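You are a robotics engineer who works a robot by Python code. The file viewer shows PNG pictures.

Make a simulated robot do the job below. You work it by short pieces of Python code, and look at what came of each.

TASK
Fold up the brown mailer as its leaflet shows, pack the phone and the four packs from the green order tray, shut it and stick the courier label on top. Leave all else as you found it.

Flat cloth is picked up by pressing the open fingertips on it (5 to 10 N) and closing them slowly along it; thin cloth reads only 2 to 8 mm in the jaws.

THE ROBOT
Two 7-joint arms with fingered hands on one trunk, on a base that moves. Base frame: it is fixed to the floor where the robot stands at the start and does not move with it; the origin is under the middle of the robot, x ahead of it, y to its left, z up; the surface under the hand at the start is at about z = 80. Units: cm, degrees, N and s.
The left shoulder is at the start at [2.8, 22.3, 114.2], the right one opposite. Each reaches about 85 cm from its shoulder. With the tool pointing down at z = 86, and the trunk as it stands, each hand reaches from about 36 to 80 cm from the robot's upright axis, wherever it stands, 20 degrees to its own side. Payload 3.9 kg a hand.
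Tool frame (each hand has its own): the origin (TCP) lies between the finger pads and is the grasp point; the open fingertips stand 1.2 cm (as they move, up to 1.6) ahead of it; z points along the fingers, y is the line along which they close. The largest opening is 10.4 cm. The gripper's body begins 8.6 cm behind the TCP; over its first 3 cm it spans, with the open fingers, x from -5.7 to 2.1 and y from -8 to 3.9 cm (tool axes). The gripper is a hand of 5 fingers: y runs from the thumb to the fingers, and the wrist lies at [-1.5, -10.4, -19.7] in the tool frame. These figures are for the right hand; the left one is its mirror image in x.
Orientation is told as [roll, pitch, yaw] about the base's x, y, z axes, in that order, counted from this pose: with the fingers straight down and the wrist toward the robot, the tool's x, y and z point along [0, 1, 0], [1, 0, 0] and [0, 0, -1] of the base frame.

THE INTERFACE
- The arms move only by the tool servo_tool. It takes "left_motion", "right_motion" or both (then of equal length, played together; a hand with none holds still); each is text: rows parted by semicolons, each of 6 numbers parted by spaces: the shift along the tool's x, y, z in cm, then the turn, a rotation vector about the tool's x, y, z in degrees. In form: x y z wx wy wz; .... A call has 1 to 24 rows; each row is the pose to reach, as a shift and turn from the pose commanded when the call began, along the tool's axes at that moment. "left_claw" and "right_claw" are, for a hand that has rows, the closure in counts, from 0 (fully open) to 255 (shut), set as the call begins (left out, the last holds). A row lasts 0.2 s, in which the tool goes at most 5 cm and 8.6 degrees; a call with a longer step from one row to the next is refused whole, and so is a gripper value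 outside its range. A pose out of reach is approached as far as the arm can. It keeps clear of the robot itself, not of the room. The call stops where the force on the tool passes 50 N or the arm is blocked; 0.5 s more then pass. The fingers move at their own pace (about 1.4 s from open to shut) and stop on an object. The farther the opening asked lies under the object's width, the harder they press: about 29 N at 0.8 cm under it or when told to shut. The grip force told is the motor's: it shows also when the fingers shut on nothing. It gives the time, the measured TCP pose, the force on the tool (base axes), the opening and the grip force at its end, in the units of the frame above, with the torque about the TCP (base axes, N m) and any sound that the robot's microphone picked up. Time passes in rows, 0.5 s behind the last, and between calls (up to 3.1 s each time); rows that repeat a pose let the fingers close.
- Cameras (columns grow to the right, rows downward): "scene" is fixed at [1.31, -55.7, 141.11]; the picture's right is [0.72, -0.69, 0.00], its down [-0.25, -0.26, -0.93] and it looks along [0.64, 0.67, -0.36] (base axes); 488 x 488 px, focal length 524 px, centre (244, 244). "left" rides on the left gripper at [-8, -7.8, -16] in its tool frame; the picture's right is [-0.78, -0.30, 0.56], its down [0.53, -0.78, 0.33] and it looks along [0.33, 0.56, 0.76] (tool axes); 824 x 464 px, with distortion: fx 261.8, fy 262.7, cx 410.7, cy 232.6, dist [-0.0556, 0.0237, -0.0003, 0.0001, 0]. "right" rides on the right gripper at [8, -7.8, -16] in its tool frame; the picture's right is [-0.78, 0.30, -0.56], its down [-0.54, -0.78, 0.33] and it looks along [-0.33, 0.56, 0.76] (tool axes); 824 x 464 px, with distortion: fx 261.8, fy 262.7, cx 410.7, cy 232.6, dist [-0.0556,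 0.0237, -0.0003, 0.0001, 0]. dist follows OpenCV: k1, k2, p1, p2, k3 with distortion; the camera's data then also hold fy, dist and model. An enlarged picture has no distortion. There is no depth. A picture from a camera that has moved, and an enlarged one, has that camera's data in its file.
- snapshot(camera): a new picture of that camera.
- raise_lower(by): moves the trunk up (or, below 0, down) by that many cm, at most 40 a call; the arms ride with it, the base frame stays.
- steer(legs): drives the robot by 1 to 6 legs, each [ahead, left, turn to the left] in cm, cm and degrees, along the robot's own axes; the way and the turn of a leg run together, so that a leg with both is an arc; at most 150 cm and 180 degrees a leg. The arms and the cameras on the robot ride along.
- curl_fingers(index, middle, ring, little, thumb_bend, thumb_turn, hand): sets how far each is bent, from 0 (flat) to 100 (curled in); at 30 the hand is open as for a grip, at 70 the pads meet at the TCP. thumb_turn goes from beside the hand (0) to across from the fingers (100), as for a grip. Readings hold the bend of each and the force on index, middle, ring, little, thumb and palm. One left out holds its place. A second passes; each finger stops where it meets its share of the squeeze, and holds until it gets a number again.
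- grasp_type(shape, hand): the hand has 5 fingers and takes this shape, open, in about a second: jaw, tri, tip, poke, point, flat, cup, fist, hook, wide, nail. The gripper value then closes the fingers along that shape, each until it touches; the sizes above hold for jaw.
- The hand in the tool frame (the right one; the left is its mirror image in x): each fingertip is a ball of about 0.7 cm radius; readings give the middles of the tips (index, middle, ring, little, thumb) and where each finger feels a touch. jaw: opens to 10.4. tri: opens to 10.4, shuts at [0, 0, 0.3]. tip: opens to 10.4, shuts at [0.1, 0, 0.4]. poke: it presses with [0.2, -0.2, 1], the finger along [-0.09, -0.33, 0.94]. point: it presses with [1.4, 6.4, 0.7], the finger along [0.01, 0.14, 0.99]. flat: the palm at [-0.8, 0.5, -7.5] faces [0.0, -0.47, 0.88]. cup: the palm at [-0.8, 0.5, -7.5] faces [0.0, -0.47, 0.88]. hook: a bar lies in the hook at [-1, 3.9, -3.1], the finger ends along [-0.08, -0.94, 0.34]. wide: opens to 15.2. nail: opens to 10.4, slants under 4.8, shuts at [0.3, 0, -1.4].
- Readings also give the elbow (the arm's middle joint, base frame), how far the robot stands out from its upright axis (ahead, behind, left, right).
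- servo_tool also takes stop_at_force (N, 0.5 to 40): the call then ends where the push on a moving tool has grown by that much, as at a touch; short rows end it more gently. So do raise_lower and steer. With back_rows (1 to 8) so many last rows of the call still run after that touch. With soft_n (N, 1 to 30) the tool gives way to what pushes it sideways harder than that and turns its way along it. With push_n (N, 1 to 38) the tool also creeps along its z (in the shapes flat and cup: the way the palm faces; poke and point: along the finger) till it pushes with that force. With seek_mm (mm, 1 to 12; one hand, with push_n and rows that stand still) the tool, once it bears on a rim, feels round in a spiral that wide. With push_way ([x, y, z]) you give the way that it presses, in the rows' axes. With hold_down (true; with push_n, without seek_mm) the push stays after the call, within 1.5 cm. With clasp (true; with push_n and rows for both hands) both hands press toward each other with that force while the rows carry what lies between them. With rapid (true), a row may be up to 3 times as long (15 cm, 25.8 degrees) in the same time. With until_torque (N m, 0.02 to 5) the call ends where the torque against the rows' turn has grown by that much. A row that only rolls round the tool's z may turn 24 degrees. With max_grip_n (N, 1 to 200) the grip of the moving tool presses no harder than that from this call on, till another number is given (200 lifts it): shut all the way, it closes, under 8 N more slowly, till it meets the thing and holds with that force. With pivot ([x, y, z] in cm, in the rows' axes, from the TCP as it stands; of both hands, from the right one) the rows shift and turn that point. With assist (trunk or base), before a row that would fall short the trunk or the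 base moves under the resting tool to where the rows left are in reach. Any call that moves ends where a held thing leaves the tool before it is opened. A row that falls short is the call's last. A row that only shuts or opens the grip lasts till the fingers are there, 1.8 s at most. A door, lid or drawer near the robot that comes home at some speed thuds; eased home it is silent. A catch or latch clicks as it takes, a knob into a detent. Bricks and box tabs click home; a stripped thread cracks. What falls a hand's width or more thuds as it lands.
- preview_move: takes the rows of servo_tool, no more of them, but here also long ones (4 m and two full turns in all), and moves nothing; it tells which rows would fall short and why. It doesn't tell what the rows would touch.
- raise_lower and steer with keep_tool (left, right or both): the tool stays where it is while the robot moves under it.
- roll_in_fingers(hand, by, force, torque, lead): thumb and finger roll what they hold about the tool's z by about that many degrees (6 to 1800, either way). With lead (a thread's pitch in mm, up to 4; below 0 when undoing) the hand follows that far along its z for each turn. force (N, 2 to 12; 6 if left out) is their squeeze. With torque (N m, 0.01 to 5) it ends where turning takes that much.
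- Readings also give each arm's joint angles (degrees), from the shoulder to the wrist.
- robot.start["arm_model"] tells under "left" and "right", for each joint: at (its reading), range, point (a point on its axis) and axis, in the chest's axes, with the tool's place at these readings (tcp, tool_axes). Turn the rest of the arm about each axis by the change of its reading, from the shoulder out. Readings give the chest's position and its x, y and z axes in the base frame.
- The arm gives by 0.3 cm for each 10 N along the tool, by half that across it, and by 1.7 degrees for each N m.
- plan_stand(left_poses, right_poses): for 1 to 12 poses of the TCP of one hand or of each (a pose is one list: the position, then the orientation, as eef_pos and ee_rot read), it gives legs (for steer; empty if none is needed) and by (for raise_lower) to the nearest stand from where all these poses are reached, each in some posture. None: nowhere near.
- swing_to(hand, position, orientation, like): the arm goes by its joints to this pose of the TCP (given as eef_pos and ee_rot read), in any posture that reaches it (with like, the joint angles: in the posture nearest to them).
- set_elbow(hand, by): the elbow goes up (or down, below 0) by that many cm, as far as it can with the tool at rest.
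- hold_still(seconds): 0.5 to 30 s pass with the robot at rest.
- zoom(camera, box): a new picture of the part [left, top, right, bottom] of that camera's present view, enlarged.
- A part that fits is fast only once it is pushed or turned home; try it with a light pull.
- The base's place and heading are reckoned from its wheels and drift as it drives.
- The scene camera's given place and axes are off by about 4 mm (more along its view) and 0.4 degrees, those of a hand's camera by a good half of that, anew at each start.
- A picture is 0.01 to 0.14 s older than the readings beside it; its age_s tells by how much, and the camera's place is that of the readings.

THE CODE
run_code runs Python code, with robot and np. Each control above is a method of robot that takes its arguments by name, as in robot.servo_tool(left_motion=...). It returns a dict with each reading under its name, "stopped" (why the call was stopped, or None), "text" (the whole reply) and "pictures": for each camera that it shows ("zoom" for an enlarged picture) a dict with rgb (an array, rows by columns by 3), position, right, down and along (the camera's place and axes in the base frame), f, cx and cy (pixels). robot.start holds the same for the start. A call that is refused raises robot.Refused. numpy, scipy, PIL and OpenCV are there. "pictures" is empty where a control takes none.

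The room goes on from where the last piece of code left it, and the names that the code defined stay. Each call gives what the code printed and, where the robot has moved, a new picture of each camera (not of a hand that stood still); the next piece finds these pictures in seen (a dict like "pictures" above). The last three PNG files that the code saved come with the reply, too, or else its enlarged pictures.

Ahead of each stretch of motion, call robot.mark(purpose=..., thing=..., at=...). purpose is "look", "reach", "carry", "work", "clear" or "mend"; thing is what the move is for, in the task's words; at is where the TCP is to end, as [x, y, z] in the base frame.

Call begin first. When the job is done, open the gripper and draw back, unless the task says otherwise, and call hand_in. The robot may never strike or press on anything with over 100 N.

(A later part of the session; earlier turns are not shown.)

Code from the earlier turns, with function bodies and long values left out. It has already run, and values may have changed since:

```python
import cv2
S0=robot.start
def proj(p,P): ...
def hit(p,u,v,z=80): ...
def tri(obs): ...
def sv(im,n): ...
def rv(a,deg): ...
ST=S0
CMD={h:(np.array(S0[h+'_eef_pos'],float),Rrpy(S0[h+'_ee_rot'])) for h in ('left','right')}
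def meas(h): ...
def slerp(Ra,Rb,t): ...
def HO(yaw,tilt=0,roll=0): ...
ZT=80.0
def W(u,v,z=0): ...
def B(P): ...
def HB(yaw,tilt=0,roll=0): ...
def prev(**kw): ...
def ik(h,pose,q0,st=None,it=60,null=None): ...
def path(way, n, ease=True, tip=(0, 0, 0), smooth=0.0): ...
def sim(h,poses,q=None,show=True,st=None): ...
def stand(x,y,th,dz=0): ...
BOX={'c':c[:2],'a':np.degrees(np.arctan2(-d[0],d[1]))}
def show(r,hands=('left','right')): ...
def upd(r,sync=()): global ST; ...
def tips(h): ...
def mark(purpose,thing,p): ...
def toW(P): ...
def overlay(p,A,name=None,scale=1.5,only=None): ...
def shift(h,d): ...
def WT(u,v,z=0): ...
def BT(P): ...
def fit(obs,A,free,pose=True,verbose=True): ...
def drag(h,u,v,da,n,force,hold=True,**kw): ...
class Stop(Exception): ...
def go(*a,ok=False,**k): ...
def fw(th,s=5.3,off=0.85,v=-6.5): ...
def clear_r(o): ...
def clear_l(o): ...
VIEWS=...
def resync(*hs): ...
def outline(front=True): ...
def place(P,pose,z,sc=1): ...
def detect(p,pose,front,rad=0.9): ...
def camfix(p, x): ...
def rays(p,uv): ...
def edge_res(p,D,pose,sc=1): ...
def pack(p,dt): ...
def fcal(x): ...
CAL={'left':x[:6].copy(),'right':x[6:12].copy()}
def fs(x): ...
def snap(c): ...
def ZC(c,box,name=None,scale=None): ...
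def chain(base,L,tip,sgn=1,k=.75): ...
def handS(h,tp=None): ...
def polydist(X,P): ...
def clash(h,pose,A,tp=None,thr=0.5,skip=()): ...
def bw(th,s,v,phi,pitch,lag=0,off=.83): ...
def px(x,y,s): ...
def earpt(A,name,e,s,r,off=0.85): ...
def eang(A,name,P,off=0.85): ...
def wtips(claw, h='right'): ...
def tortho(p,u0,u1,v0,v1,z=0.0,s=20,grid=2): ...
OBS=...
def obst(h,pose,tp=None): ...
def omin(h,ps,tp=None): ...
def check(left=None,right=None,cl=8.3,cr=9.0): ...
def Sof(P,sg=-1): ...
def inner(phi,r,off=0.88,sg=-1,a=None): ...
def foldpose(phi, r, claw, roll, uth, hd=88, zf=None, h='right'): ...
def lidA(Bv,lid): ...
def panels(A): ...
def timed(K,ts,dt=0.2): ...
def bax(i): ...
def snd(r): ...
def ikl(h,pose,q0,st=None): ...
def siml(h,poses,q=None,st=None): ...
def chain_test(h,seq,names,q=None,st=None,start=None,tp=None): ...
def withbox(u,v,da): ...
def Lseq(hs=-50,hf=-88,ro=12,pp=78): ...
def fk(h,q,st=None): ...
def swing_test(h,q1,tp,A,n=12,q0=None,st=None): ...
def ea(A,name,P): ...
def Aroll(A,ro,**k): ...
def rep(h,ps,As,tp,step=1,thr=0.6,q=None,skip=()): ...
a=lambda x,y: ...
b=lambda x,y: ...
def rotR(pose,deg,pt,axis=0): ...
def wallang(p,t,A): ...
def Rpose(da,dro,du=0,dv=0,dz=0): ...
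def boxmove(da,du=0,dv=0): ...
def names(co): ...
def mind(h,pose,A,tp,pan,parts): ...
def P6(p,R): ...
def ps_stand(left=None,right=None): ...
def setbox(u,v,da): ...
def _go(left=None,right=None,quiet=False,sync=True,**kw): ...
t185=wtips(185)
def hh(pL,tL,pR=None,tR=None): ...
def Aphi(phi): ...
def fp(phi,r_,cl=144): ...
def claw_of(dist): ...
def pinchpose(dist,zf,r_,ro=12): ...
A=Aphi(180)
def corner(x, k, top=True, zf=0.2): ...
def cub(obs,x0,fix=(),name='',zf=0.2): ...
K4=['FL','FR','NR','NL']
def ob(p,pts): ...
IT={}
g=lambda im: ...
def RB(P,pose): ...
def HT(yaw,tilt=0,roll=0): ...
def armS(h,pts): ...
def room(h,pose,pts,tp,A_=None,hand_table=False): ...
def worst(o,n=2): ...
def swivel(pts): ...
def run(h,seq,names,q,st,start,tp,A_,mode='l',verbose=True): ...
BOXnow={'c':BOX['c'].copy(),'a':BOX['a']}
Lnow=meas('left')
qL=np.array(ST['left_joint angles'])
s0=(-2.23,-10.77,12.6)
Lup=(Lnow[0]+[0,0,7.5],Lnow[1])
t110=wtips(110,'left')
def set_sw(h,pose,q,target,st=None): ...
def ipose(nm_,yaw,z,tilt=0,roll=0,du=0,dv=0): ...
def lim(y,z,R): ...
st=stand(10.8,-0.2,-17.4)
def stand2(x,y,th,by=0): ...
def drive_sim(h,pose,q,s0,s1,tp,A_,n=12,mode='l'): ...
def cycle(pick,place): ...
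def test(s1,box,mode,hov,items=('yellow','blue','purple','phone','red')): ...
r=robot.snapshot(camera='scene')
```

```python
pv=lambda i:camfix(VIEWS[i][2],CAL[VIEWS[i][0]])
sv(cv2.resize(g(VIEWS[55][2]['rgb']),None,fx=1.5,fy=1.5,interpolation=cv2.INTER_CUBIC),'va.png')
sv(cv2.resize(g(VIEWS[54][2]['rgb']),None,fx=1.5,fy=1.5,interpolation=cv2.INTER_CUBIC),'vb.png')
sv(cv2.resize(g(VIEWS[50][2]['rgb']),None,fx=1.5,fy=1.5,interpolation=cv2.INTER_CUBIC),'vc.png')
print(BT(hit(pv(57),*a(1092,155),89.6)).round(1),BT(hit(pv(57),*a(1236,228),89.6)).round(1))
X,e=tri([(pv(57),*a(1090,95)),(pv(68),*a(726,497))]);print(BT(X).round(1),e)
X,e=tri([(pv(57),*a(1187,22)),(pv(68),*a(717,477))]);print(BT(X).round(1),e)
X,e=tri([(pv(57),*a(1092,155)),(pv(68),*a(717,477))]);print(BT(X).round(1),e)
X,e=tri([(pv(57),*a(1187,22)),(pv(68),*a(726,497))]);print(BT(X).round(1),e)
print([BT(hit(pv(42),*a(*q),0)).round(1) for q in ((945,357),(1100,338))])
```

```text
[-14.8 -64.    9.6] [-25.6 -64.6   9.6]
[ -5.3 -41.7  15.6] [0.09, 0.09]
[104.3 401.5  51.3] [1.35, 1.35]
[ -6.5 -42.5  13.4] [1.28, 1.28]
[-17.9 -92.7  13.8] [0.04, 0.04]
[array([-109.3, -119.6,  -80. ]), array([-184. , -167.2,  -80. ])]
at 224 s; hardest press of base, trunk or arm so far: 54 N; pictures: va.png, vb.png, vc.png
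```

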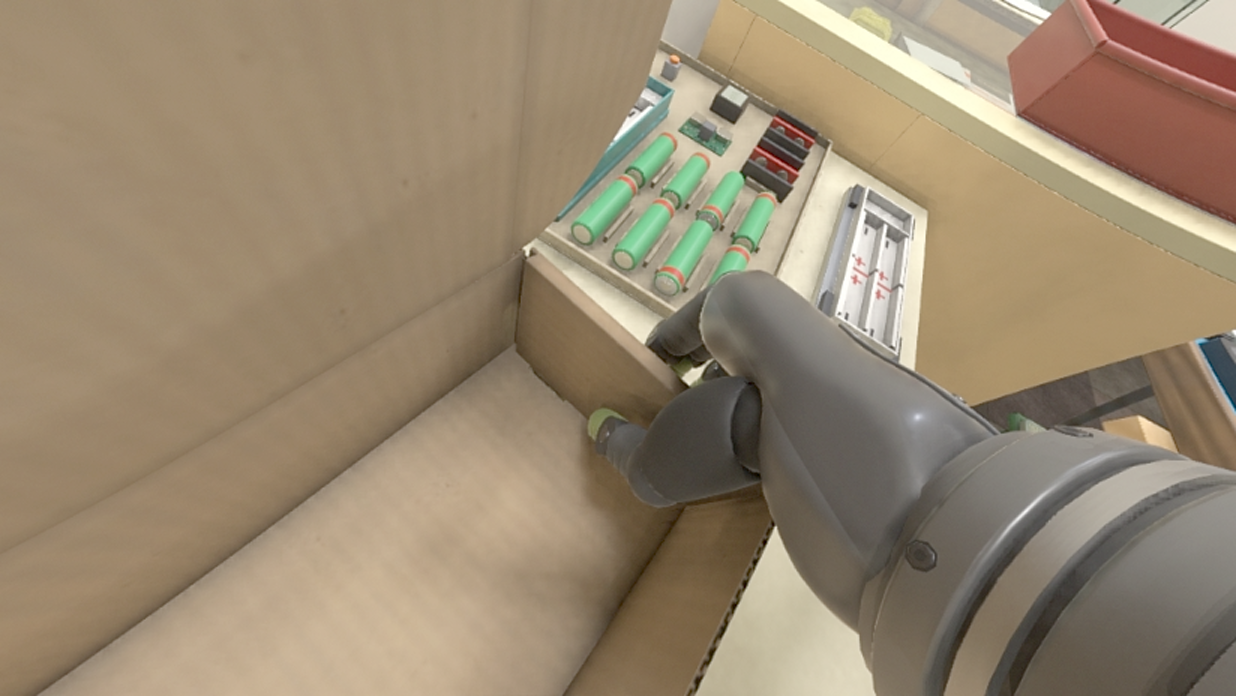

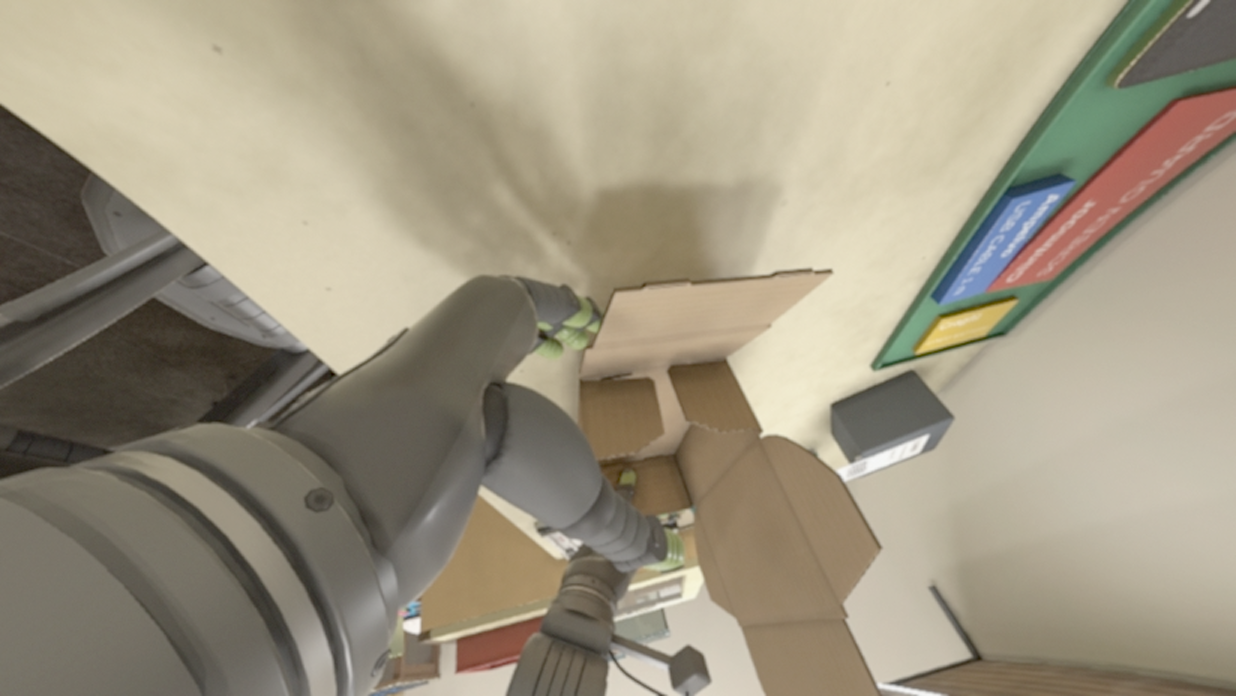

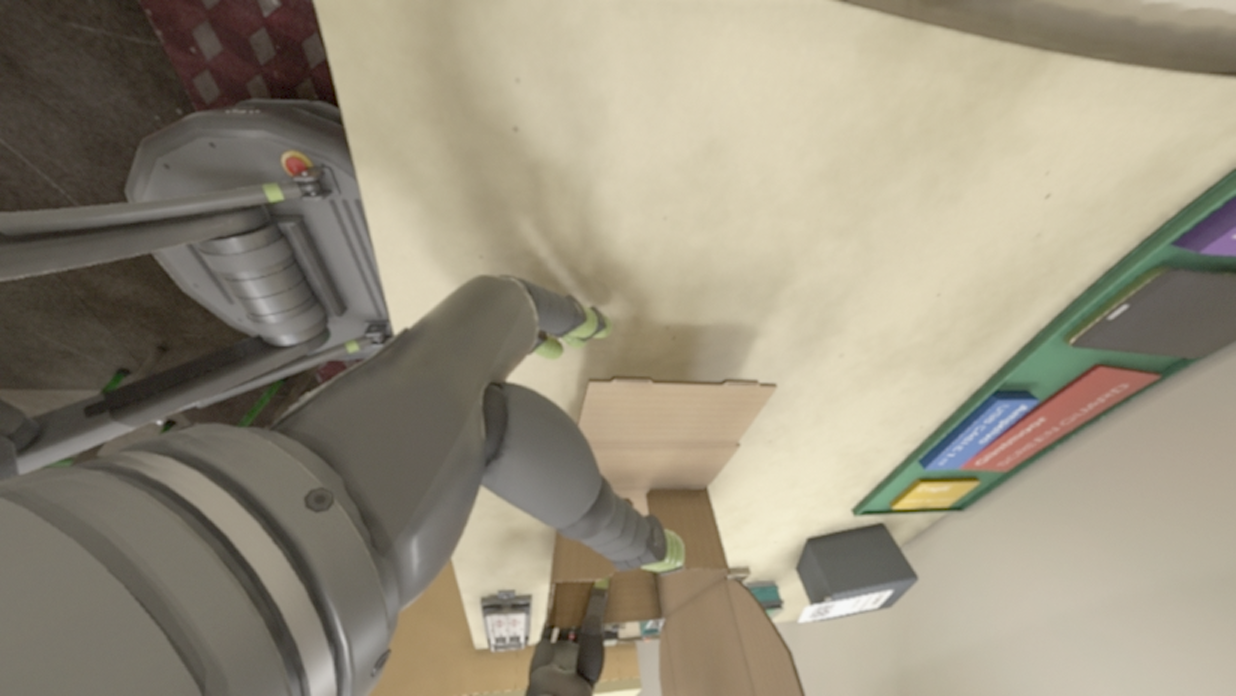

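```python
OBS['bin']=(-41,-13,-85,-62.5,17.5)
BOX.update(BOXnow)
qR=np.array(ST['right_joint angles']);Rnow=meas('right')
def ride(h,q,s0,s1,tp,A_,n=10):
    o={}
    for t in np.linspace(0,1,n+1)[1:]:
        st=stand2(*(np.array(s0)+(np.array(s1)-np.array(s0))*t));pose,pts=fk(h,q,st)
        for kk,v in room(h,pose,pts,tp,A_).items(): o[kk]=min(o.get(kk,99),v)
    print('  ride    tcp',BT(pose[0]).round(1),'el',pts[3].round().astype(int),worst(o,3));return pose
s1=(9.6,-11,-22)
for park in ((W(-9,-3,12),Rnow[1]),(W(-8,-2,14),HB(0,15)),(W(-8,-4,14),HB(-25,15))):
  for mode in 'l':
    print('park',B(park[0]))
    q=run('right',[(Rnow[0]+[0,0,6],Rnow[1]),park],['up','park'],qR,None,Rnow,t185,None,mode)
    pose=ride('right',q,s0+(0,),s1+(0,),t185,A)
    q=drive_sim('right',pose,q,s1+(0,),s1+(-12,),t185,A,mode=mode)
t255L=wtips(255,'left')
for mode in 'lm':
    BOX.update(BOXnow);print(mode)
    q=drive_sim('left',Lnow,qL,s0+(0,),s1+(0,),t255L,None,mode=mode)
    rel=(B(Lnow[0]),rv([0,0,1],-BOX['a'])@Lnow[1]);setbox(10,-17.5,-62)
    end=(W(*rel[0]),rv([0,0,1],BOX['a'])@rel[1])
    q=run('left',[end,(end[0]+[0,0,7],end[1])],['turn','up'],q,stand2(*s1),Lnow,t255L,None,mode)
    q=drive_sim('left',(end[0]+[0,0,7],end[1]),q,s1+(0,),s1+(-12,),t255L,None,mode=mode)
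BOX.update(BOXnow)
```

```text
park [-9. -3. 12.]
  up      [ 103   25 -111  112 -135   70  -82] e0.0 sw -107 el [ 37 -38 118] btray/little 10.7 btray2/little 15.1 table/ring 15.2
  park    [ 105   27 -110  118 -133   74  -80] e0.0 sw -107 el [ 37 -39 120] btray/little 13.4 holder/little 17.1 htab/little 17.5
  ride    tcp [ -3.  -45.3  12. ] el [ 27 -56 120] SR/thumb 3.6 F/thumb 3.6 IR/middle 3.8
  drive   [ 124   29  -97  125 -114   83  -85] e0.0 sw -106 el [ 28 -58 114] bin/upper 6.5 holder/thumb 7.3 btray/thumb 8.4
park [-8. -2. 14.]
  up      [ 103   25 -111  112 -135   70  -82] e0.0 sw -107 el [ 37 -38 118] btray/little 10.7 btray2/little 15.1 table/ring 15.2
  park    [ 105   19 -109  117 -137   89  -67] e0.0 sw -108 el [ 37 -34 120] btray/little 13.6 btray2/little 17.1 holder/little 17.4
  ride    tcp [ -1.6 -45.1  14. ] el [ 29 -53 120] SR/thumb 4.8 IR/thumb 4.8 F/thumb 5.0
  drive   [ 123   22  -95  123 -119   98  -73] e0.0 sw -106 el [ 31 -55 114] bin/upper 7.5 holder/thumb 9.2 btray/thumb 9.7
park [-8. -4. 14.]
  up      [ 103   25 -111  112 -135   70  -82] e0.0 sw -107 el [ 37 -38 118] btray/little 10.7 btray2/little 15.1 table/ring 15.2
  park    [ 107   11 -111  108 -122  103  -50] e0.0 sw -112 el [ 37 -29 121] btray/little 13.0 btray/ring 13.7 holder/little 16.5
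  ride    tcp [ -2.8 -46.7  14. ] el [ 32 -49 121] SR/thumb 4.8 IR/thumb 4.9 F/thumb 5.0
  drive   [ 136   11 -109  114 -100  101  -51] e0.0 sw -125 el [ 31 -48 121] holder/thumb 9.1 btray/thumb 9.7 tuck/cam 11.4
l
  drive   [  37   68  -51  132   52 -115  172] e1.6 sw 80 el [ 40  33 103] lwall/elbow 3.1 table/ring 13.2 btray/wrist 22.9
  turn    [ 66  61 -73 101  46 -77 104] e0.7 sw 86 el [ 46  29 107] lwall/elbow 4.1 printer/indexM 10.0 printer/index 12.8
  up      [ 73  63 -70 104  52 -85 100] e0.0 sw 82 el [ 46  29 109] lwall/elbow 7.6 printer/indexM 10.0 printer/index 10.1
  drive   [  89   67  -61  113   63 -102   98] e0.0 sw 75 el [ 49  29 100] lwall/elbow 7.6 printer/index 10.1 shelf/cam 10.3
m
  drive   [  37   68  -51  132   52 -115  172] e1.6 sw 80 el [ 40  33 103] lwall/elbow 3.1 table/ring 13.2 btray/wrist 22.9
  turn    [ 60  60 -66 101  44 -79 102] e0.7 sw 82 el [ 45  28 105] lwall/elbow 4.1 printer/indexM 10.0 printer/index 12.8
  up      [ 67  62 -62 104  50 -87  98] e0.0 sw 78 el [ 46  29 107] lwall/elbow 7.8 printer/indexM 10.0 printer/index 10.1
  drive   [  83   65  -53  113   61 -105   96] e0.0 sw 71 el [49 28 99] lwall/elbow 7.9 printer/index 10.1 shelf/cam 10.3
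at 224 s; hardest press of base, trunk or arm so far: 54 N; pictures: none, as the robot has not moved
```

```python
BOX.update(BOXnow)
relL=(B(Lnow[0]),rv([0,0,1],-BOX['a'])@Lnow[1])
def Lat(u,v,da,dz=0):
    setbox(u,v,da);return (W(*relL[0])+[0,0,dz],rv([0,0,1],BOX['a'])@relL[1])
s1=(9.6,-11,-22)
for park in ((WT(-4,-43,15),HT(-50,15)),(WT(-2,-44,16),HT(-55,10,15))):
  for mode in 'lm':
    BOX.update(BOXnow)
    q=run('right',[(Rnow[0]+[0,0,6],Rnow[1]),(W(-10,-10,13),slerp(Rnow[1],park[1],0.3)),park],['up','mid','park'],qR,None,Rnow,t185,None,mode)
    Lat(2.5,-15.5,-32)
    q=drive_sim('right',park,q,s0+(0,),s1+(0,),t185,A,mode=mode);Lat(10,-17.5,-62)
    q=drive_sim('right',park,q,s1+(0,),s1+(-12,),t185,A,mode=mode)
for mode in 'lm':
    print(mode);e1=Lat(2.5,-15.5,-32)
    q=run('left',[e1],['turn1'],qL,None,Lnow,t255L,None,mode)
    q=drive_sim('left',e1,q,s0+(0,),s1+(0,),t255L,None,mode=mode)
    end=Lat(10,-17.5,-62)
    q=run('left',[end,(end[0]+[0,0,7],end[1])],['turn','up'],q,stand2(*s1),e1,t255L,None,mode)
    q=drive_sim('left',(end[0]+[0,0,7],end[1]),q,s1+(0,),s1+(-12,),t255L,None,mode=mode)
BOX.update(BOXnow)
```

```text
up      [ 103   25 -111  112 -135   70  -82] e0.0 sw -107 el [ 37 -38 118] btray/little 10.7 btray2/little 15.1 table/ring 15.2
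  mid     [ 107   31 -111  126 -132   90  -66] e0.0 sw -107 el [ 36 -41 120] btray/ring 11.0 btray/little 11.7 holder/ring 12.3
  park    [ 114   44 -121  118 -125  102  -51] e0.0 sw -111 el [ 33 -48 122] holder/thumb 9.3 holder/middle 10.4 btray/middle 10.6
  drive   [ 111    9 -112  115 -123   98  -50] e0.0 sw -115 el [ 32 -48 123] tuck/cam 8.5 dR/thumbM 8.8 holder/thumb 9.9
  drive   [ 136   11 -102  120 -103  101  -54] e0.0 sw -122 el [ 31 -48 121] dR/thumbM 9.2 tuck/cam 9.8 holder/thumb 9.9
  up      [ 103   25 -111  112 -135   70  -82] e0.0 sw -107 el [ 37 -38 118] btray/little 10.7 btray2/little 15.1 table/ring 15.2
  mid     [ 107   31 -111  126 -132   90  -66] e0.0 sw -107 el [ 36 -41 120] btray/ring 11.0 btray/little 11.7 holder/ring 12.3
  park    [ 109   46 -115  118 -128  106  -54] e0.0 sw -106 el [ 33 -49 120] holder/thumb 9.3 holder/middle 10.4 btray/middle 10.6
  drive   [ 106   11 -107  115 -127  104  -54] e0.0 sw -108 el [ 32 -49 120] tuck/cam 8.5 dR/thumbM 8.8 holder/thumb 9.9
  drive   [ 122   13  -90  120 -111  115  -59] e0.0 sw -106 el [ 34 -51 114] bin/upper 8.6 dR/thumbM 9.2 tuck/cam 9.8
  up      [ 103   25 -111  112 -135   70  -82] e0.0 sw -107 el [ 37 -38 118] btray/little 10.7 btray2/little 15.1 table/ring 15.2
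  mid     [ 105   33 -110  127 -135   89  -62] e0.0 sw -106 el [ 36 -42 119] btray/ring 10.9 btray/little 11.6 holder/little 12.1
  park    [ 107   54 -110  119 -132   99  -47] e0.0 sw -101 el [ 30 -53 118] holder/thumb 9.9 holder/ring 10.2 btray/middle 10.5
  drive   [ 104   19 -103  117 -131   96  -46] e0.0 sw -104 el [ 30 -52 119] dR/thumbM 8.4 tuck/cam 11.0 holder/thumb 11.5
  drive   [ 127   19  -94  121 -110  101  -48] e0.0 sw -110 el [ 31 -53 116] bin/upper 8.8 dR/thumbM 9.3 holder/thumb 11.5
  up      [ 103   25 -111  112 -135   70  -82] e0.0 sw -107 el [ 37 -38 118] btray/little 10.7 btray2/little 15.1 table/ring 15.2
  mid     [ 105   33 -110  127 -135   89  -62] e0.0 sw -106 el [ 36 -42 119] btray/ring 10.9 btray/little 11.6 holder/little 12.1
  park    [ 107   54 -110  119 -132   99  -47] e0.0 sw -101 el [ 30 -53 118] holder/thumb 9.9 holder/ring 10.2 btray/middle 10.5
  drive   [ 104   19 -103  117 -131   96  -46] e0.0 sw -104 el [ 30 -52 119] dR/thumbM 8.4 tuck/cam 11.0 holder/thumb 11.5
  drive   [ 120   20  -88  121 -114  107  -51] e0.0 sw -102 el [ 32 -54 113] bin/upper 7.1 dR/thumbM 9.3 holder/thumb 11.5
l
  turn1   [ 76   7 -78  57  40 -83 107] e0.0 sw 73 el [ 25  20 105] lwall/elbow 13.1 table/ring 13.2 shelf/cam 19.9
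  drive   [ 58  69 -72 125  45 -99 144] e0.0 sw 88 el [ 42  32 107] lwall/elbow 4.0 table/ring 13.2 shelf/cam 19.9
  turn    [ 65  61 -72 101  46 -77 103] e0.0 sw 85 el [ 45  29 106] lwall/elbow 4.3 printer/indexM 10.0 shelf/cam 13.0
  up      [ 71  63 -68 104  52 -85 100] e0.0 sw 81 el [ 46  29 109] lwall/elbow 7.7 printer/indexM 10.0 printer/index 10.1
  drive   [  88   67  -60  113   63 -102   97] e0.0 sw 74 el [ 49  29 100] lwall/elbow 7.6 printer/index 10.1 shelf/cam 10.3
m
  turn1   [ 75   6 -75  57  38 -84 106] e0.0 sw 70 el [ 25  20 104] table/ring 13.2 lwall/elbow 13.3 shelf/cam 19.9
  drive   [  54   69  -67  125   44 -100  143] e0.0 sw 86 el [ 42  32 106] lwall/elbow 3.9 table/ring 13.2 shelf/cam 19.9
  turn    [ 61  61 -67 101  45 -79 102] e0.0 sw 83 el [ 45  28 105] lwall/elbow 4.3 printer/indexM 10.0 shelf/cam 13.0
  up      [ 68  62 -64 104  50 -87  99] e0.0 sw 79 el [ 46  29 108] lwall/elbow 7.8 printer/indexM 10.0 printer/index 10.1
  drive   [  84   66  -55  113   61 -104   96] e0.0 sw 72 el [49 28 99] lwall/elbow 7.8 printer/index 10.1 shelf/cam 10.3
at 224 s; hardest press of base, trunk or arm so far: 54 N; pictures: none, as the robot has not moved
```

```python
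def body(h,pose,pts,tp):
    n1,P1,r1=handS(h,tp);n2,P2,r2=armS(h,pts);return n1+n2,np.vstack([pose[0]+P1@pose[1].T,P2]),np.r_[r1,r2]
def gap(b1,b2):
    d=np.linalg.norm(b1[1][:,None]-b2[1][None],axis=2)-b1[2][:,None]-b2[2][None];i,j=np.unravel_index(d.argmin(),d.shape);return b1[0][i],b2[0][j],round(float(d[i,j]),1)
BOX.update(BOXnow);resync('left');resync('right')
park=(WT(-4,-43,15),HT(-50,15));Rn=CMD['right']
way=[Rn,(Rn[0]+bax(0)*-0.6+bax(1)*-1.2+[0,0,5.6],Rn[1]),(W(-10,-11,12.5),slerp(Rn[1],park[1],0.2)),park]
prs=[Rn]+path(way,19,smooth=0.6)
bl=body('left',Lnow,fk('left',qL)[1],None)
for p,o_ in list(zip(prs,siml('right',prs)))[::2]:
    print(B(p[0]).round(1),gap(body('right',p,o_[2],t185),bl),worst(room('right',p,o_[2],t185,A),2))
check(right=prs);
```

```text
[-6.4 -2.3  4.1] ('cam', 'fore', 1.4) F/thumb 1.4 IR/littleM 3.3
[-6.7 -3.   7. ] ('cam', 'fore', 1.5) F/thumb 1.5 IR/little 3.0
[-7.5 -4.8  9.9] ('palm', 'wrist', 1.5) F/index 2.8 IR/ring 3.4
[-9.1 -8.8 11.7] ('palm', 'wrist', 4.7) IR/middle 3.6 SR/middle 3.7
[ -9.4 -12.8  12.8] ('cam', 'fore', 7.5) SR/index 4.9 IR/index 5.1
[ -8.4 -16.4  13.2] ('cam', 'wrist', 6.7) SR/index 7.5 F/thumb 7.5
[ -7.3 -19.8  13.7] ('cam', 'wrist', 6.4) holder/thumb 9.1 SR/thumb 9.4
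[ -6.4 -23.1  14.2] ('cam', 'wrist', 6.9) holder/thumb 9.2 btray/thumb 11.0
[ -5.5 -25.9  14.6] ('cam', 'wrist', 8.2) holder/thumb 9.5 btray/thumb 10.9
[ -4.8 -28.1  14.9] ('cam', 'wrist', 9.7) holder/thumb 9.8 btray/thumb 10.9
  check right err 0.02 clear 29.6 q [ 109   46 -114  118 -128  106  -54] elbow [ 33. -49. 120.]
at 224 s; hardest press of base, trunk or arm so far: 54 N; pictures: scene
```

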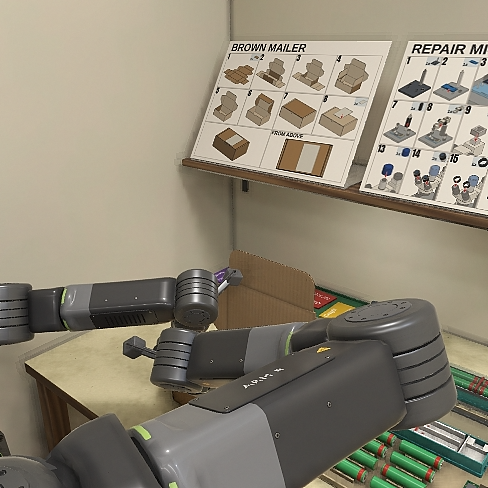

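```python
way=[Rn,(Rn[0]+bax(0)*-0.6+bax(1)*-2.0+[0,0,5.6],Rn[1]),(W(-10,-11,12.5),slerp(Rn[1],park[1],0.2)),park]
prs=[(Rn[0]+[0,0,0.3],Rn[1])]+path(way,19,smooth=0.6)
mark('clear','front wall of the mailer',park[0])
r=go(right=prs,right_claw=185,ok=True);show(r,['left'])
```

```text
[right off [-0.05  0.1  -0.92] 0.7 deg]
t 228.6 stopped=None
 R box[ -4.64 -28.79  14.08] rot[-0.7, -14.8, -44.5] F[0.7, 0.8, 0.1] T[-0.04, -0.01, 0.01] open 4.21 grip 0.1 ff[0.1, 0.1, 0.0, 0.1, 0.0, 0.1]
    q[ 108   46 -114  118 -128  106  -53] elbow[33.4, -48.96, 118.9]
 extra {'left_touch': [[-0.83, 0.32, 0.4], [1.06, 0.49, 0.31], [2.76, 0.41, -0.05], [4.17, 0.29, -1.18], [-0.14, -0.65, 0.16]], "right joints allow a turn about the tool's z of": [250.0, -90.0], 'hardest press of base, trunk or arm so far': '54 N', 'stops so far': 1}
t 228.6 stopped=None
 L box[-0.17 10.77  3.05] rot[-12.9, 9.1, 94.2] F[-5.6, 3.7, 28.1] T[0.11, -0.01, 0.02] open 0.71 grip 28.7 ff[20.4, 10.2, 0.9, 0.9, 27.6, 0.0]
    q[  71   10  -72   73   36 -109  138] elbow[24.44, 21.89, 101.12]
 extra {'left_touch': [[-0.83, 0.32, 0.4], [1.06, 0.49, 0.31], [2.76, 0.41, -0.05], [4.17, 0.29, -1.18], [-0.14, -0.65, 0.16]], "right joints allow a turn about the tool's z of": [250.0, -90.0], 'hardest press of base, trunk or arm so far': '54 N', 'stops so far': 1}
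at 229 s; hardest press of base, trunk or arm so far: 54 N; pictures: scene, right
```

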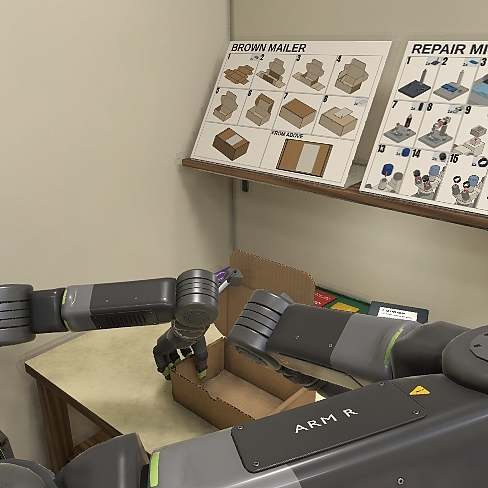

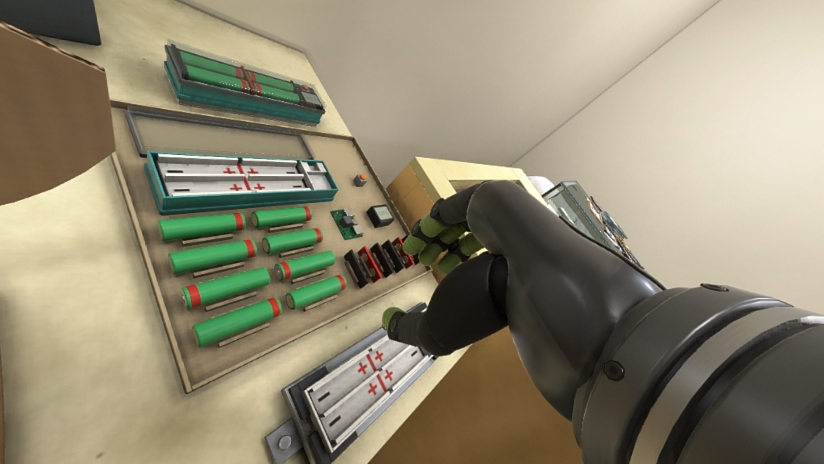

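```python
CMD['right']=shift('right',[0,0,-0.75])
m=meas('left');CMD['left']=(m[0]+[0.1,-0.15,-1.15],m[1])
relL=(B(m[0])+[0,-0.15,0.35],rv([0,0,1],-BOX['a'])@m[1]);pa=(W(*relL[0]),m[1])
e1=Lat(2.5,-15.5,-32)
pls=[(CMD['left'][0]*0.4+pa[0]*0.6,m[1]),pa]+path([pa,e1],9)
check(left=pls)
mark('carry','the mailer, turned for packing',e1[0])
r=go(left=pls,ok=True)
ps_=snap('scene');zs=ZC('scene',[130,240,370,480]);overlay(zs,A,'zs2.png',2)
```

```text
check left err 0.02 clear 20.5 q [ 75   7 -75  59  38 -86 106] elbow [ 26.  20. 104.]
  [left off [-0.08 -0.24 -0.29] 0.9 deg]
t 231.1 stopped=None
 L box[-0.14 10.37  3.11] rot[-12.2, 9.5, 63.7] F[-2.6, 0.9, 5.8] T[0.04, -0.02, 0.06] open 0.61 grip 29.0 ff[16.5, 6.7, 0.5, 0.6, 24.5, 0.0]
    q[ 75   7 -74  60  37 -87 106] elbow[25.8, 20.09, 103.41]
 extra {'left_touch': [[-0.8, 0.32, 0.33], [1.08, 0.4, 0.35], [2.64, 0.28, 0.06], [4.19, 0.2, -1.15], [-0.06, -0.66, 0.08]], "left joints allow a turn about the tool's z of": [80.0, -30.0], 'hardest press of base, trunk or arm so far': '54 N', 'stops so far': 1}
at 231 s; hardest press of base, trunk or arm so far: 54 N; pictures: scene, left, zs2.png
```

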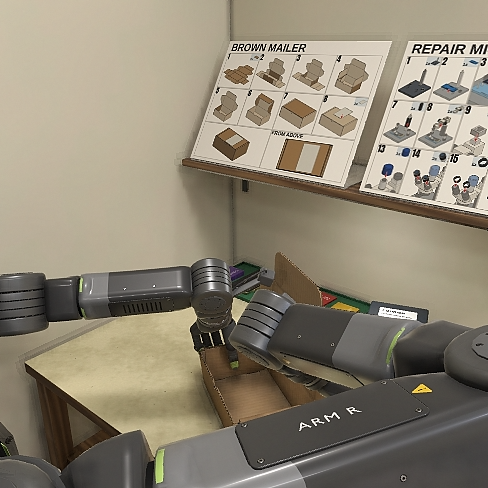

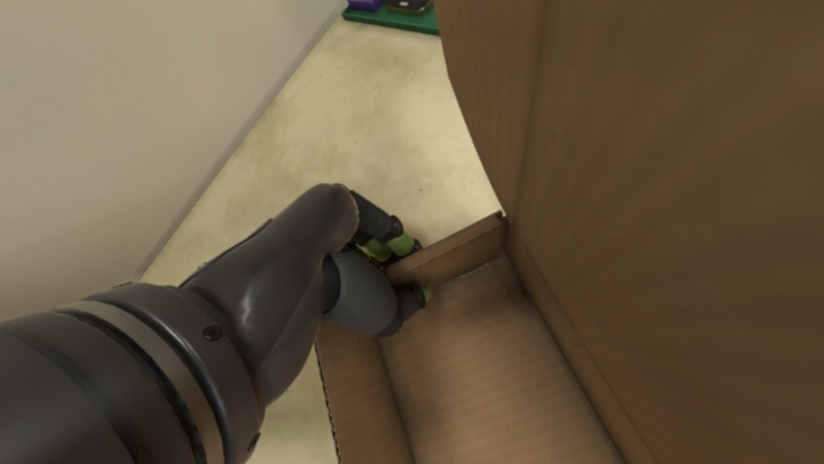

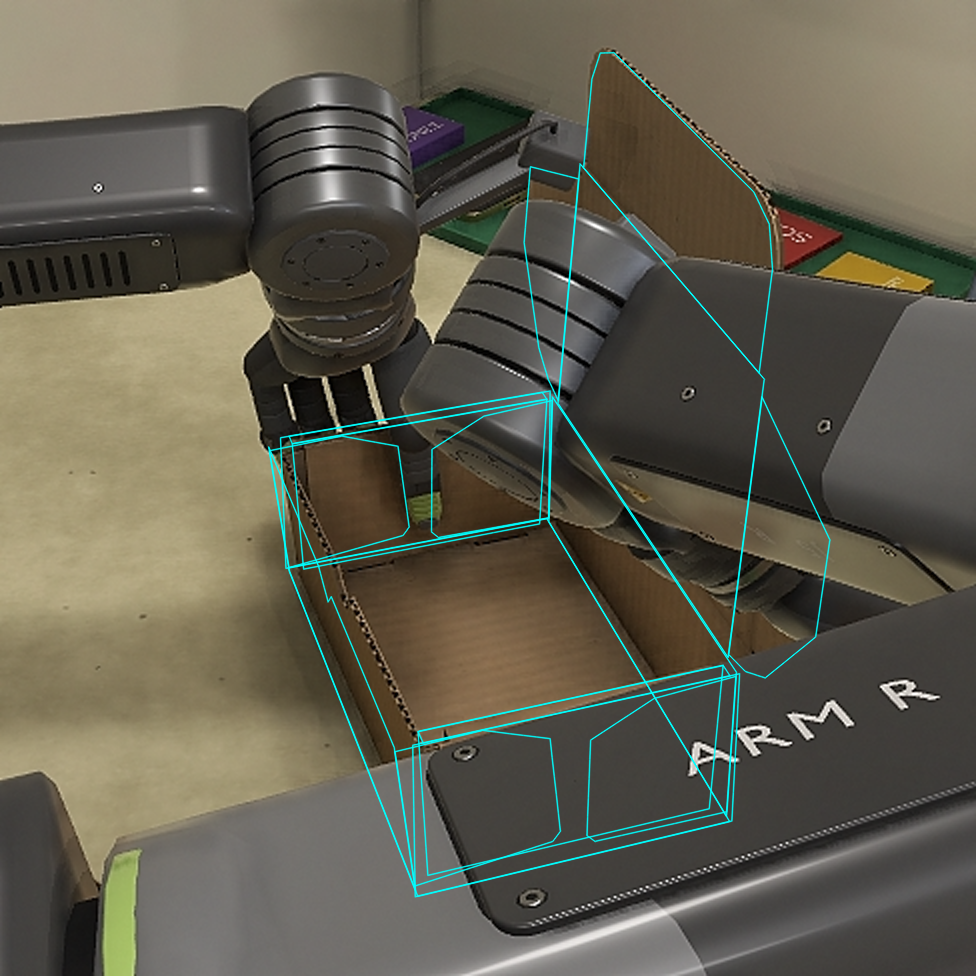

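```python
before={h:meas(h) for h in ('left','right')};refS=ZC('scene',[170,240,290,360])
mark('reach','the green order tray',CMD['left'][0])
r=robot.steer(legs=[[13.0,0.84,-34.6]],keep_tool='both');upd(r);STAND=4
print(r['stopped'],r['robot x, y, heading'],r['chest position']);show(r)
for h in ('left','right'): print(h,(meas(h)[0]-before[h][0]).round(2))
z=ZC('scene',[170,240,290,360]);sv(np.hstack([refS['rgb'],z['rgb']]),'cmp.png')
```

```text
None [10.92, -11.38, -21.2] [9.87, -10.75, 113.89]
t 236.3 stopped=None
 L box[-0.57 10.95  3.17] rot[-12.7, 9.6, 63.8] F[0.7, -1.7, 6.1] T[0.02, -0.02, -0.01] open 0.61 grip 28.8 ff[14.5, 6.8, 2.1, 0.0, 24.8, 0.1]
    q[  53   70  -65  128   45 -102  144] elbow[42.12, 32.55, 105.66]
 R box[  9.11 -25.86  13.94] rot[-0.8, -14.8, -43.9] F[0.0, 0.3, -0.1] T[-0.04, -0.01, -0.02] open 4.21 grip 0.0 ff[0.0, 0.0, 0.0, 0.0, 0.1, 0.1]
    q[ 105   10 -106  116 -127  106  -53] elbow[33.64, -48.69, 119.28]
 extra {'left_touch': [[-0.82, 0.28, 0.41], [0.94, 0.32, 0.3], [2.83, 0.35, -0.01], None, [-0.05, -0.68, 0.13]], 'hardest press of base, trunk or arm so far': '54 N', 'stops so far': 1}
left [-0.12  0.71  0.06]
right [0.04 0.76 0.14]
at 236 s; hardest press of base, trunk or arm so far: 54 N; pictures: scene, right, left, cmp.png
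```

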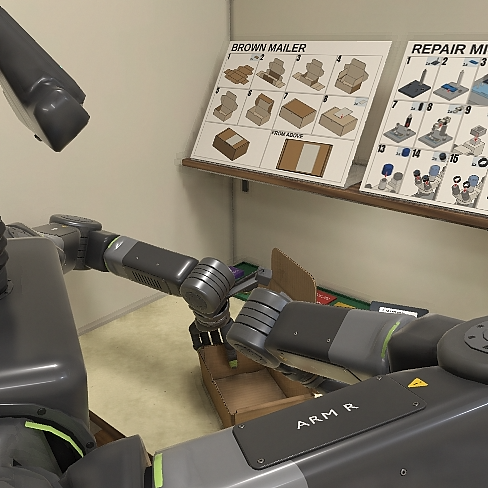

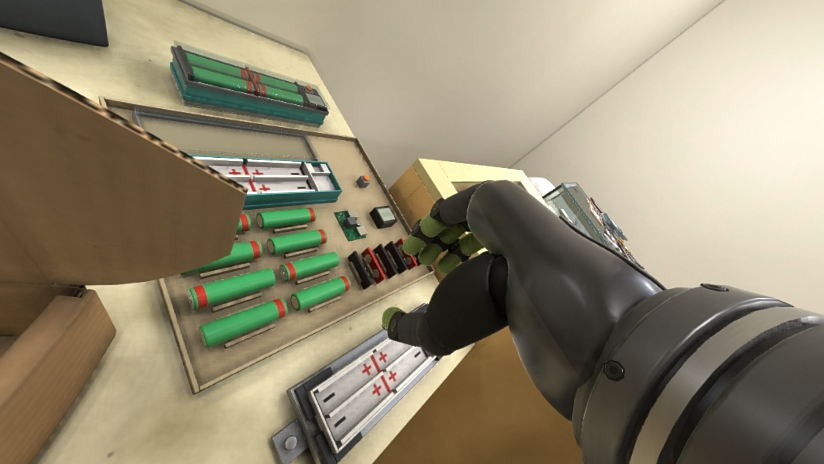

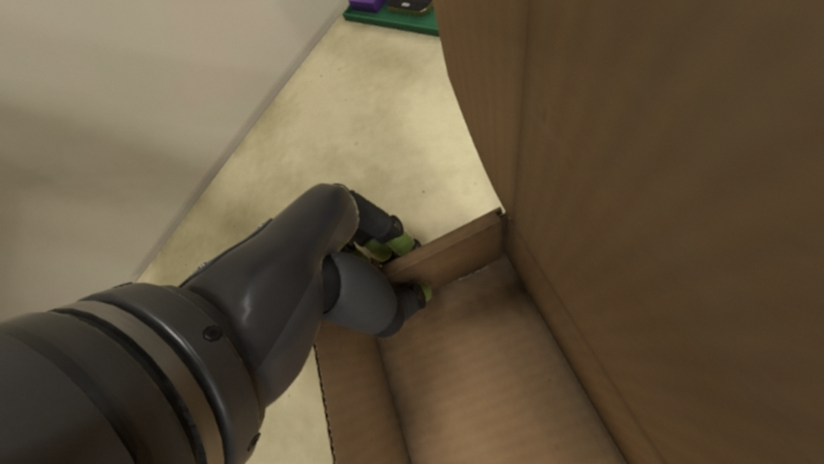

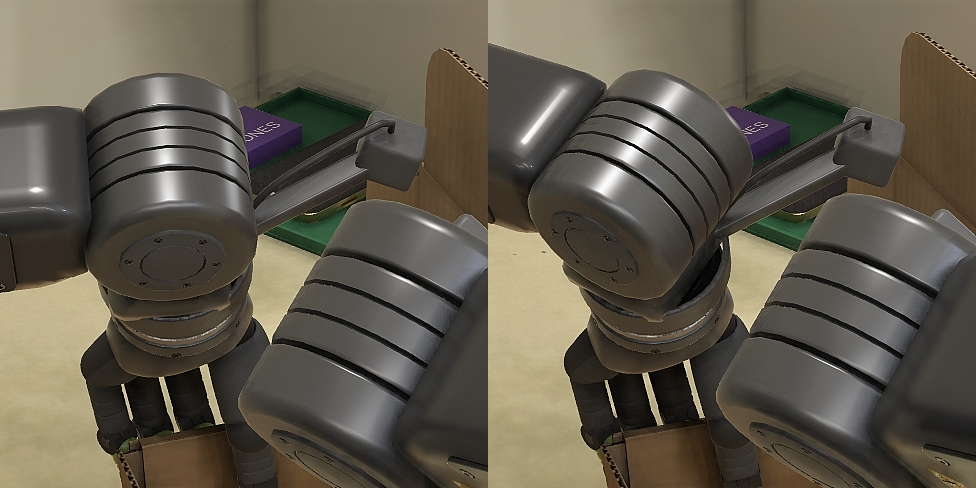

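```python
resync('right');CMD['right']=shift('right',[0,0,0.17]);m=meas('left');CMD['left']=(m[0]+[0,0,-0.3],m[1])
pa=(m[0]+[0,0,0.35],m[1]);end=Lat(10,-17.3,-61,dz=0.1)
pls=[pa]+path([pa,end],9)
def chk(h,ps,tp=None,A_=None,skip=(),n=3,show_=True):
    res=[]
    for mode in 'lm':
        oo=siml(h,ps) if mode=='l' else sim(h,ps,show=False);o={}
        for i,(p,x) in enumerate(zip(ps,oo)):
            Ai=A_[i] if isinstance(A_,list) else A_
            for kk,v in room(h,p,x[2],tp[i] if isinstance(tp,list) else tp,Ai).items():
                if kk.split('/')[0] not in skip: o[kk]=min(o.get(kk,99),v)
        if show_: print('  chk',h,mode,oo[-1][0].round().astype(int),'e%.1f'%max(x[1] for x in oo),'sw',swivel(oo[-1][2]),'el',oo[-1][2][3].round().astype(int),worst(o,n))
        res.append((max(x[1] for x in oo),min(o.values())))
    t=prev(**{h:ps}).split('\n')[0]
    if not t.startswith('every'): print(t)
    return t.startswith('every') and min(e for e,c in res)<0.3,min(c for e,c in res)
ok,c=chk('left',pls);assert ok and c>1.5
mark('carry','the mailer, set by the tray',end[0])
r=go(left=pls,ok=True)
zs=ZC('scene',[160,220,400,460]);overlay(zs,A,'zs2.png',2);pr=snap('right');overlay(pr,A,'r.png',1.5)
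```

```text
chk left l [ 62  61 -67 104  45 -81 104] e0.0 sw 82 el [ 46  29 105] lwall/elbow 3.4 printer/index 10.2 shelf/cam 12.9
  chk left m [ 61  61 -65 104  44 -82 103] e0.0 sw 81 el [ 46  29 105] lwall/elbow 3.4 printer/index 10.2 shelf/cam 12.9
  [left off [ 0.17 -0.09  0.37] 0.2 deg]
t 238.7 stopped=None
 L box[-1.000e-02  1.071e+01  3.870e+00] rot[-12.7, 9.2, 34.3] F[0.1, -0.6, 0.0] T[0.04, -0.05, 0.01] open 0.58 grip 28.6 ff[14.7, 6.2, 3.2, 0.0, 23.9, 0.0]
    q[ 61  61 -65 105  45 -83 103] elbow[45.58, 28.73, 104.92]
 extra {'left_touch': [[-0.84, 0.31, 0.42], [1.02, 0.27, 0.36], [2.77, 0.22, 0.02], None, [-0.1, -0.73, 0.06]], "left joints allow a turn about the tool's z of": [60.0, -100.0], 'hardest press of base, trunk or arm so far': '54 N', 'stops so far': 1}
at 239 s; hardest press of base, trunk or arm so far: 54 N; pictures: scene, left, zs2.png, r.png
```

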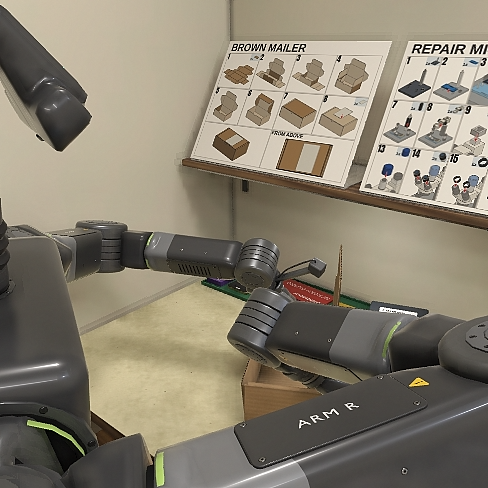

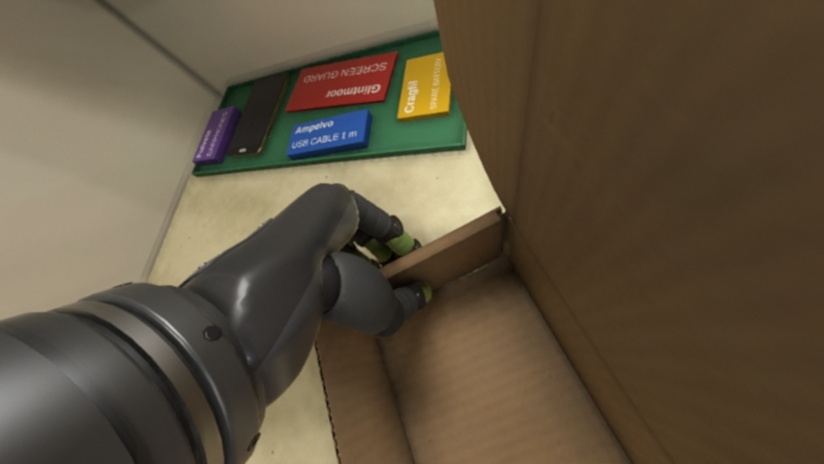

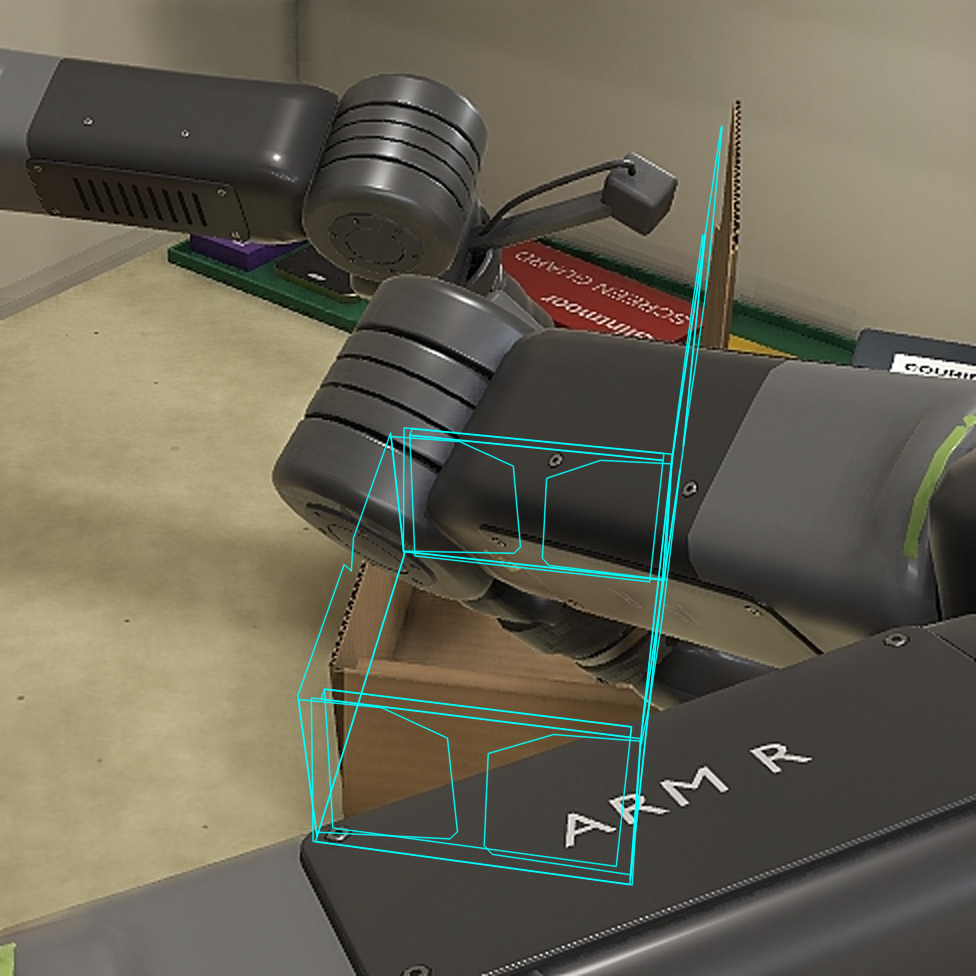

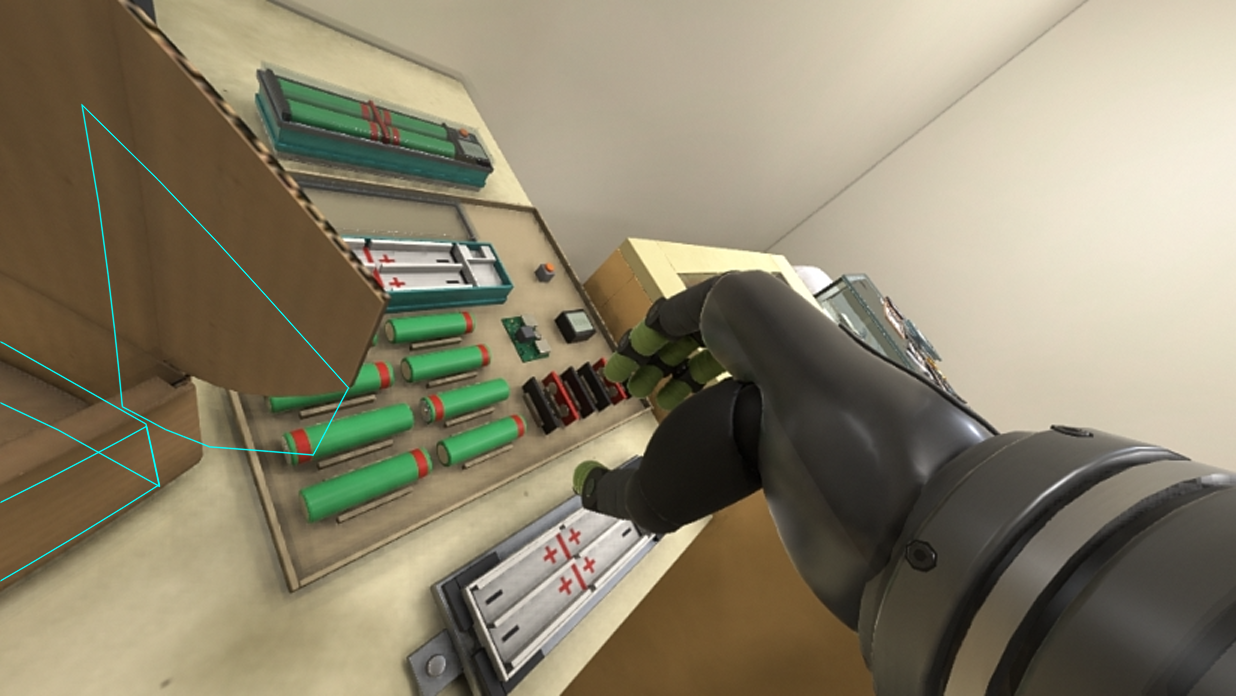

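```python
pl=snap('left')
obs=[(pr,'B',(6.45,-10.8),a(203,458)),(pr,'B',(13.45,-10.5),a(190,376)),(pr,'dR',(23,-15.85),a(387,296)),(pr,'dR',(18.95,-15.85),a(352,388)),(zs,'F',(-13.45,-10.5),b(334,668)),(pl,'B',(13.45,10.5),(504,211)),(pl,'base',(6.35,10.0),(507,254)),(pl,'dL',(18.95,15.85),(449,75))]
A=fit(obs,dict(A,F=87,roll=-4,z=1),['roll','z','tilt','lid'])
print(BT(toW(panels(A)['base'])).round(1),[BT(hit(pr,*a(*q),81.0)).round(1) for q in ((229,392),(292,588))])
V1=ZC('left',[180,20,470,185],'z.png',1.5)
def cuboid_overlay(p,name,scale=1.5,zf=0.25):
    im=cv2.resize(np.ascontiguousarray(p['rgb']),None,fx=scale,fy=scale,interpolation=cv2.INTER_CUBIC)
    for k_,x in IT.items():
        P=np.array([corner(x,k) for k in K4]);P=np.concatenate([np.linspace(P[i],P[(i+1)%4],5) for i in range(4)]);uv=proj(p,P)
        if np.abs(uv).max()<5000: cv2.polylines(im,[np.round(((uv+.5)*scale-.5)*8).astype(np.int32)],True,(0,255,255),1,cv2.LINE_AA,3)
    sv(im,name)
cuboid_overlay(V1,'z2.png')
```

```text
box at [ 10.18 -18.42] turn -59.5 {'roll': np.float64(-2.8), 'z': np.float64(1.1), 'tilt': np.float64(0.4), 'lid': np.float64(-2.1)} res [0.05 0.14 0.09 0.   0.18 0.06 0.11 0.04]
[[ -2.4 -18.3   1.9]
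 [  4.2 -29.4   1.8]
 [ 22.7 -18.5   0.8]
 [ 16.2  -7.4   0.9]] [array([  7.6, -31. ,   1. ]), array([ -2.9, -31. ,   1. ])]
at 239 s; hardest press of base, trunk or arm so far: 54 N; pictures: z.png, z2.png
```

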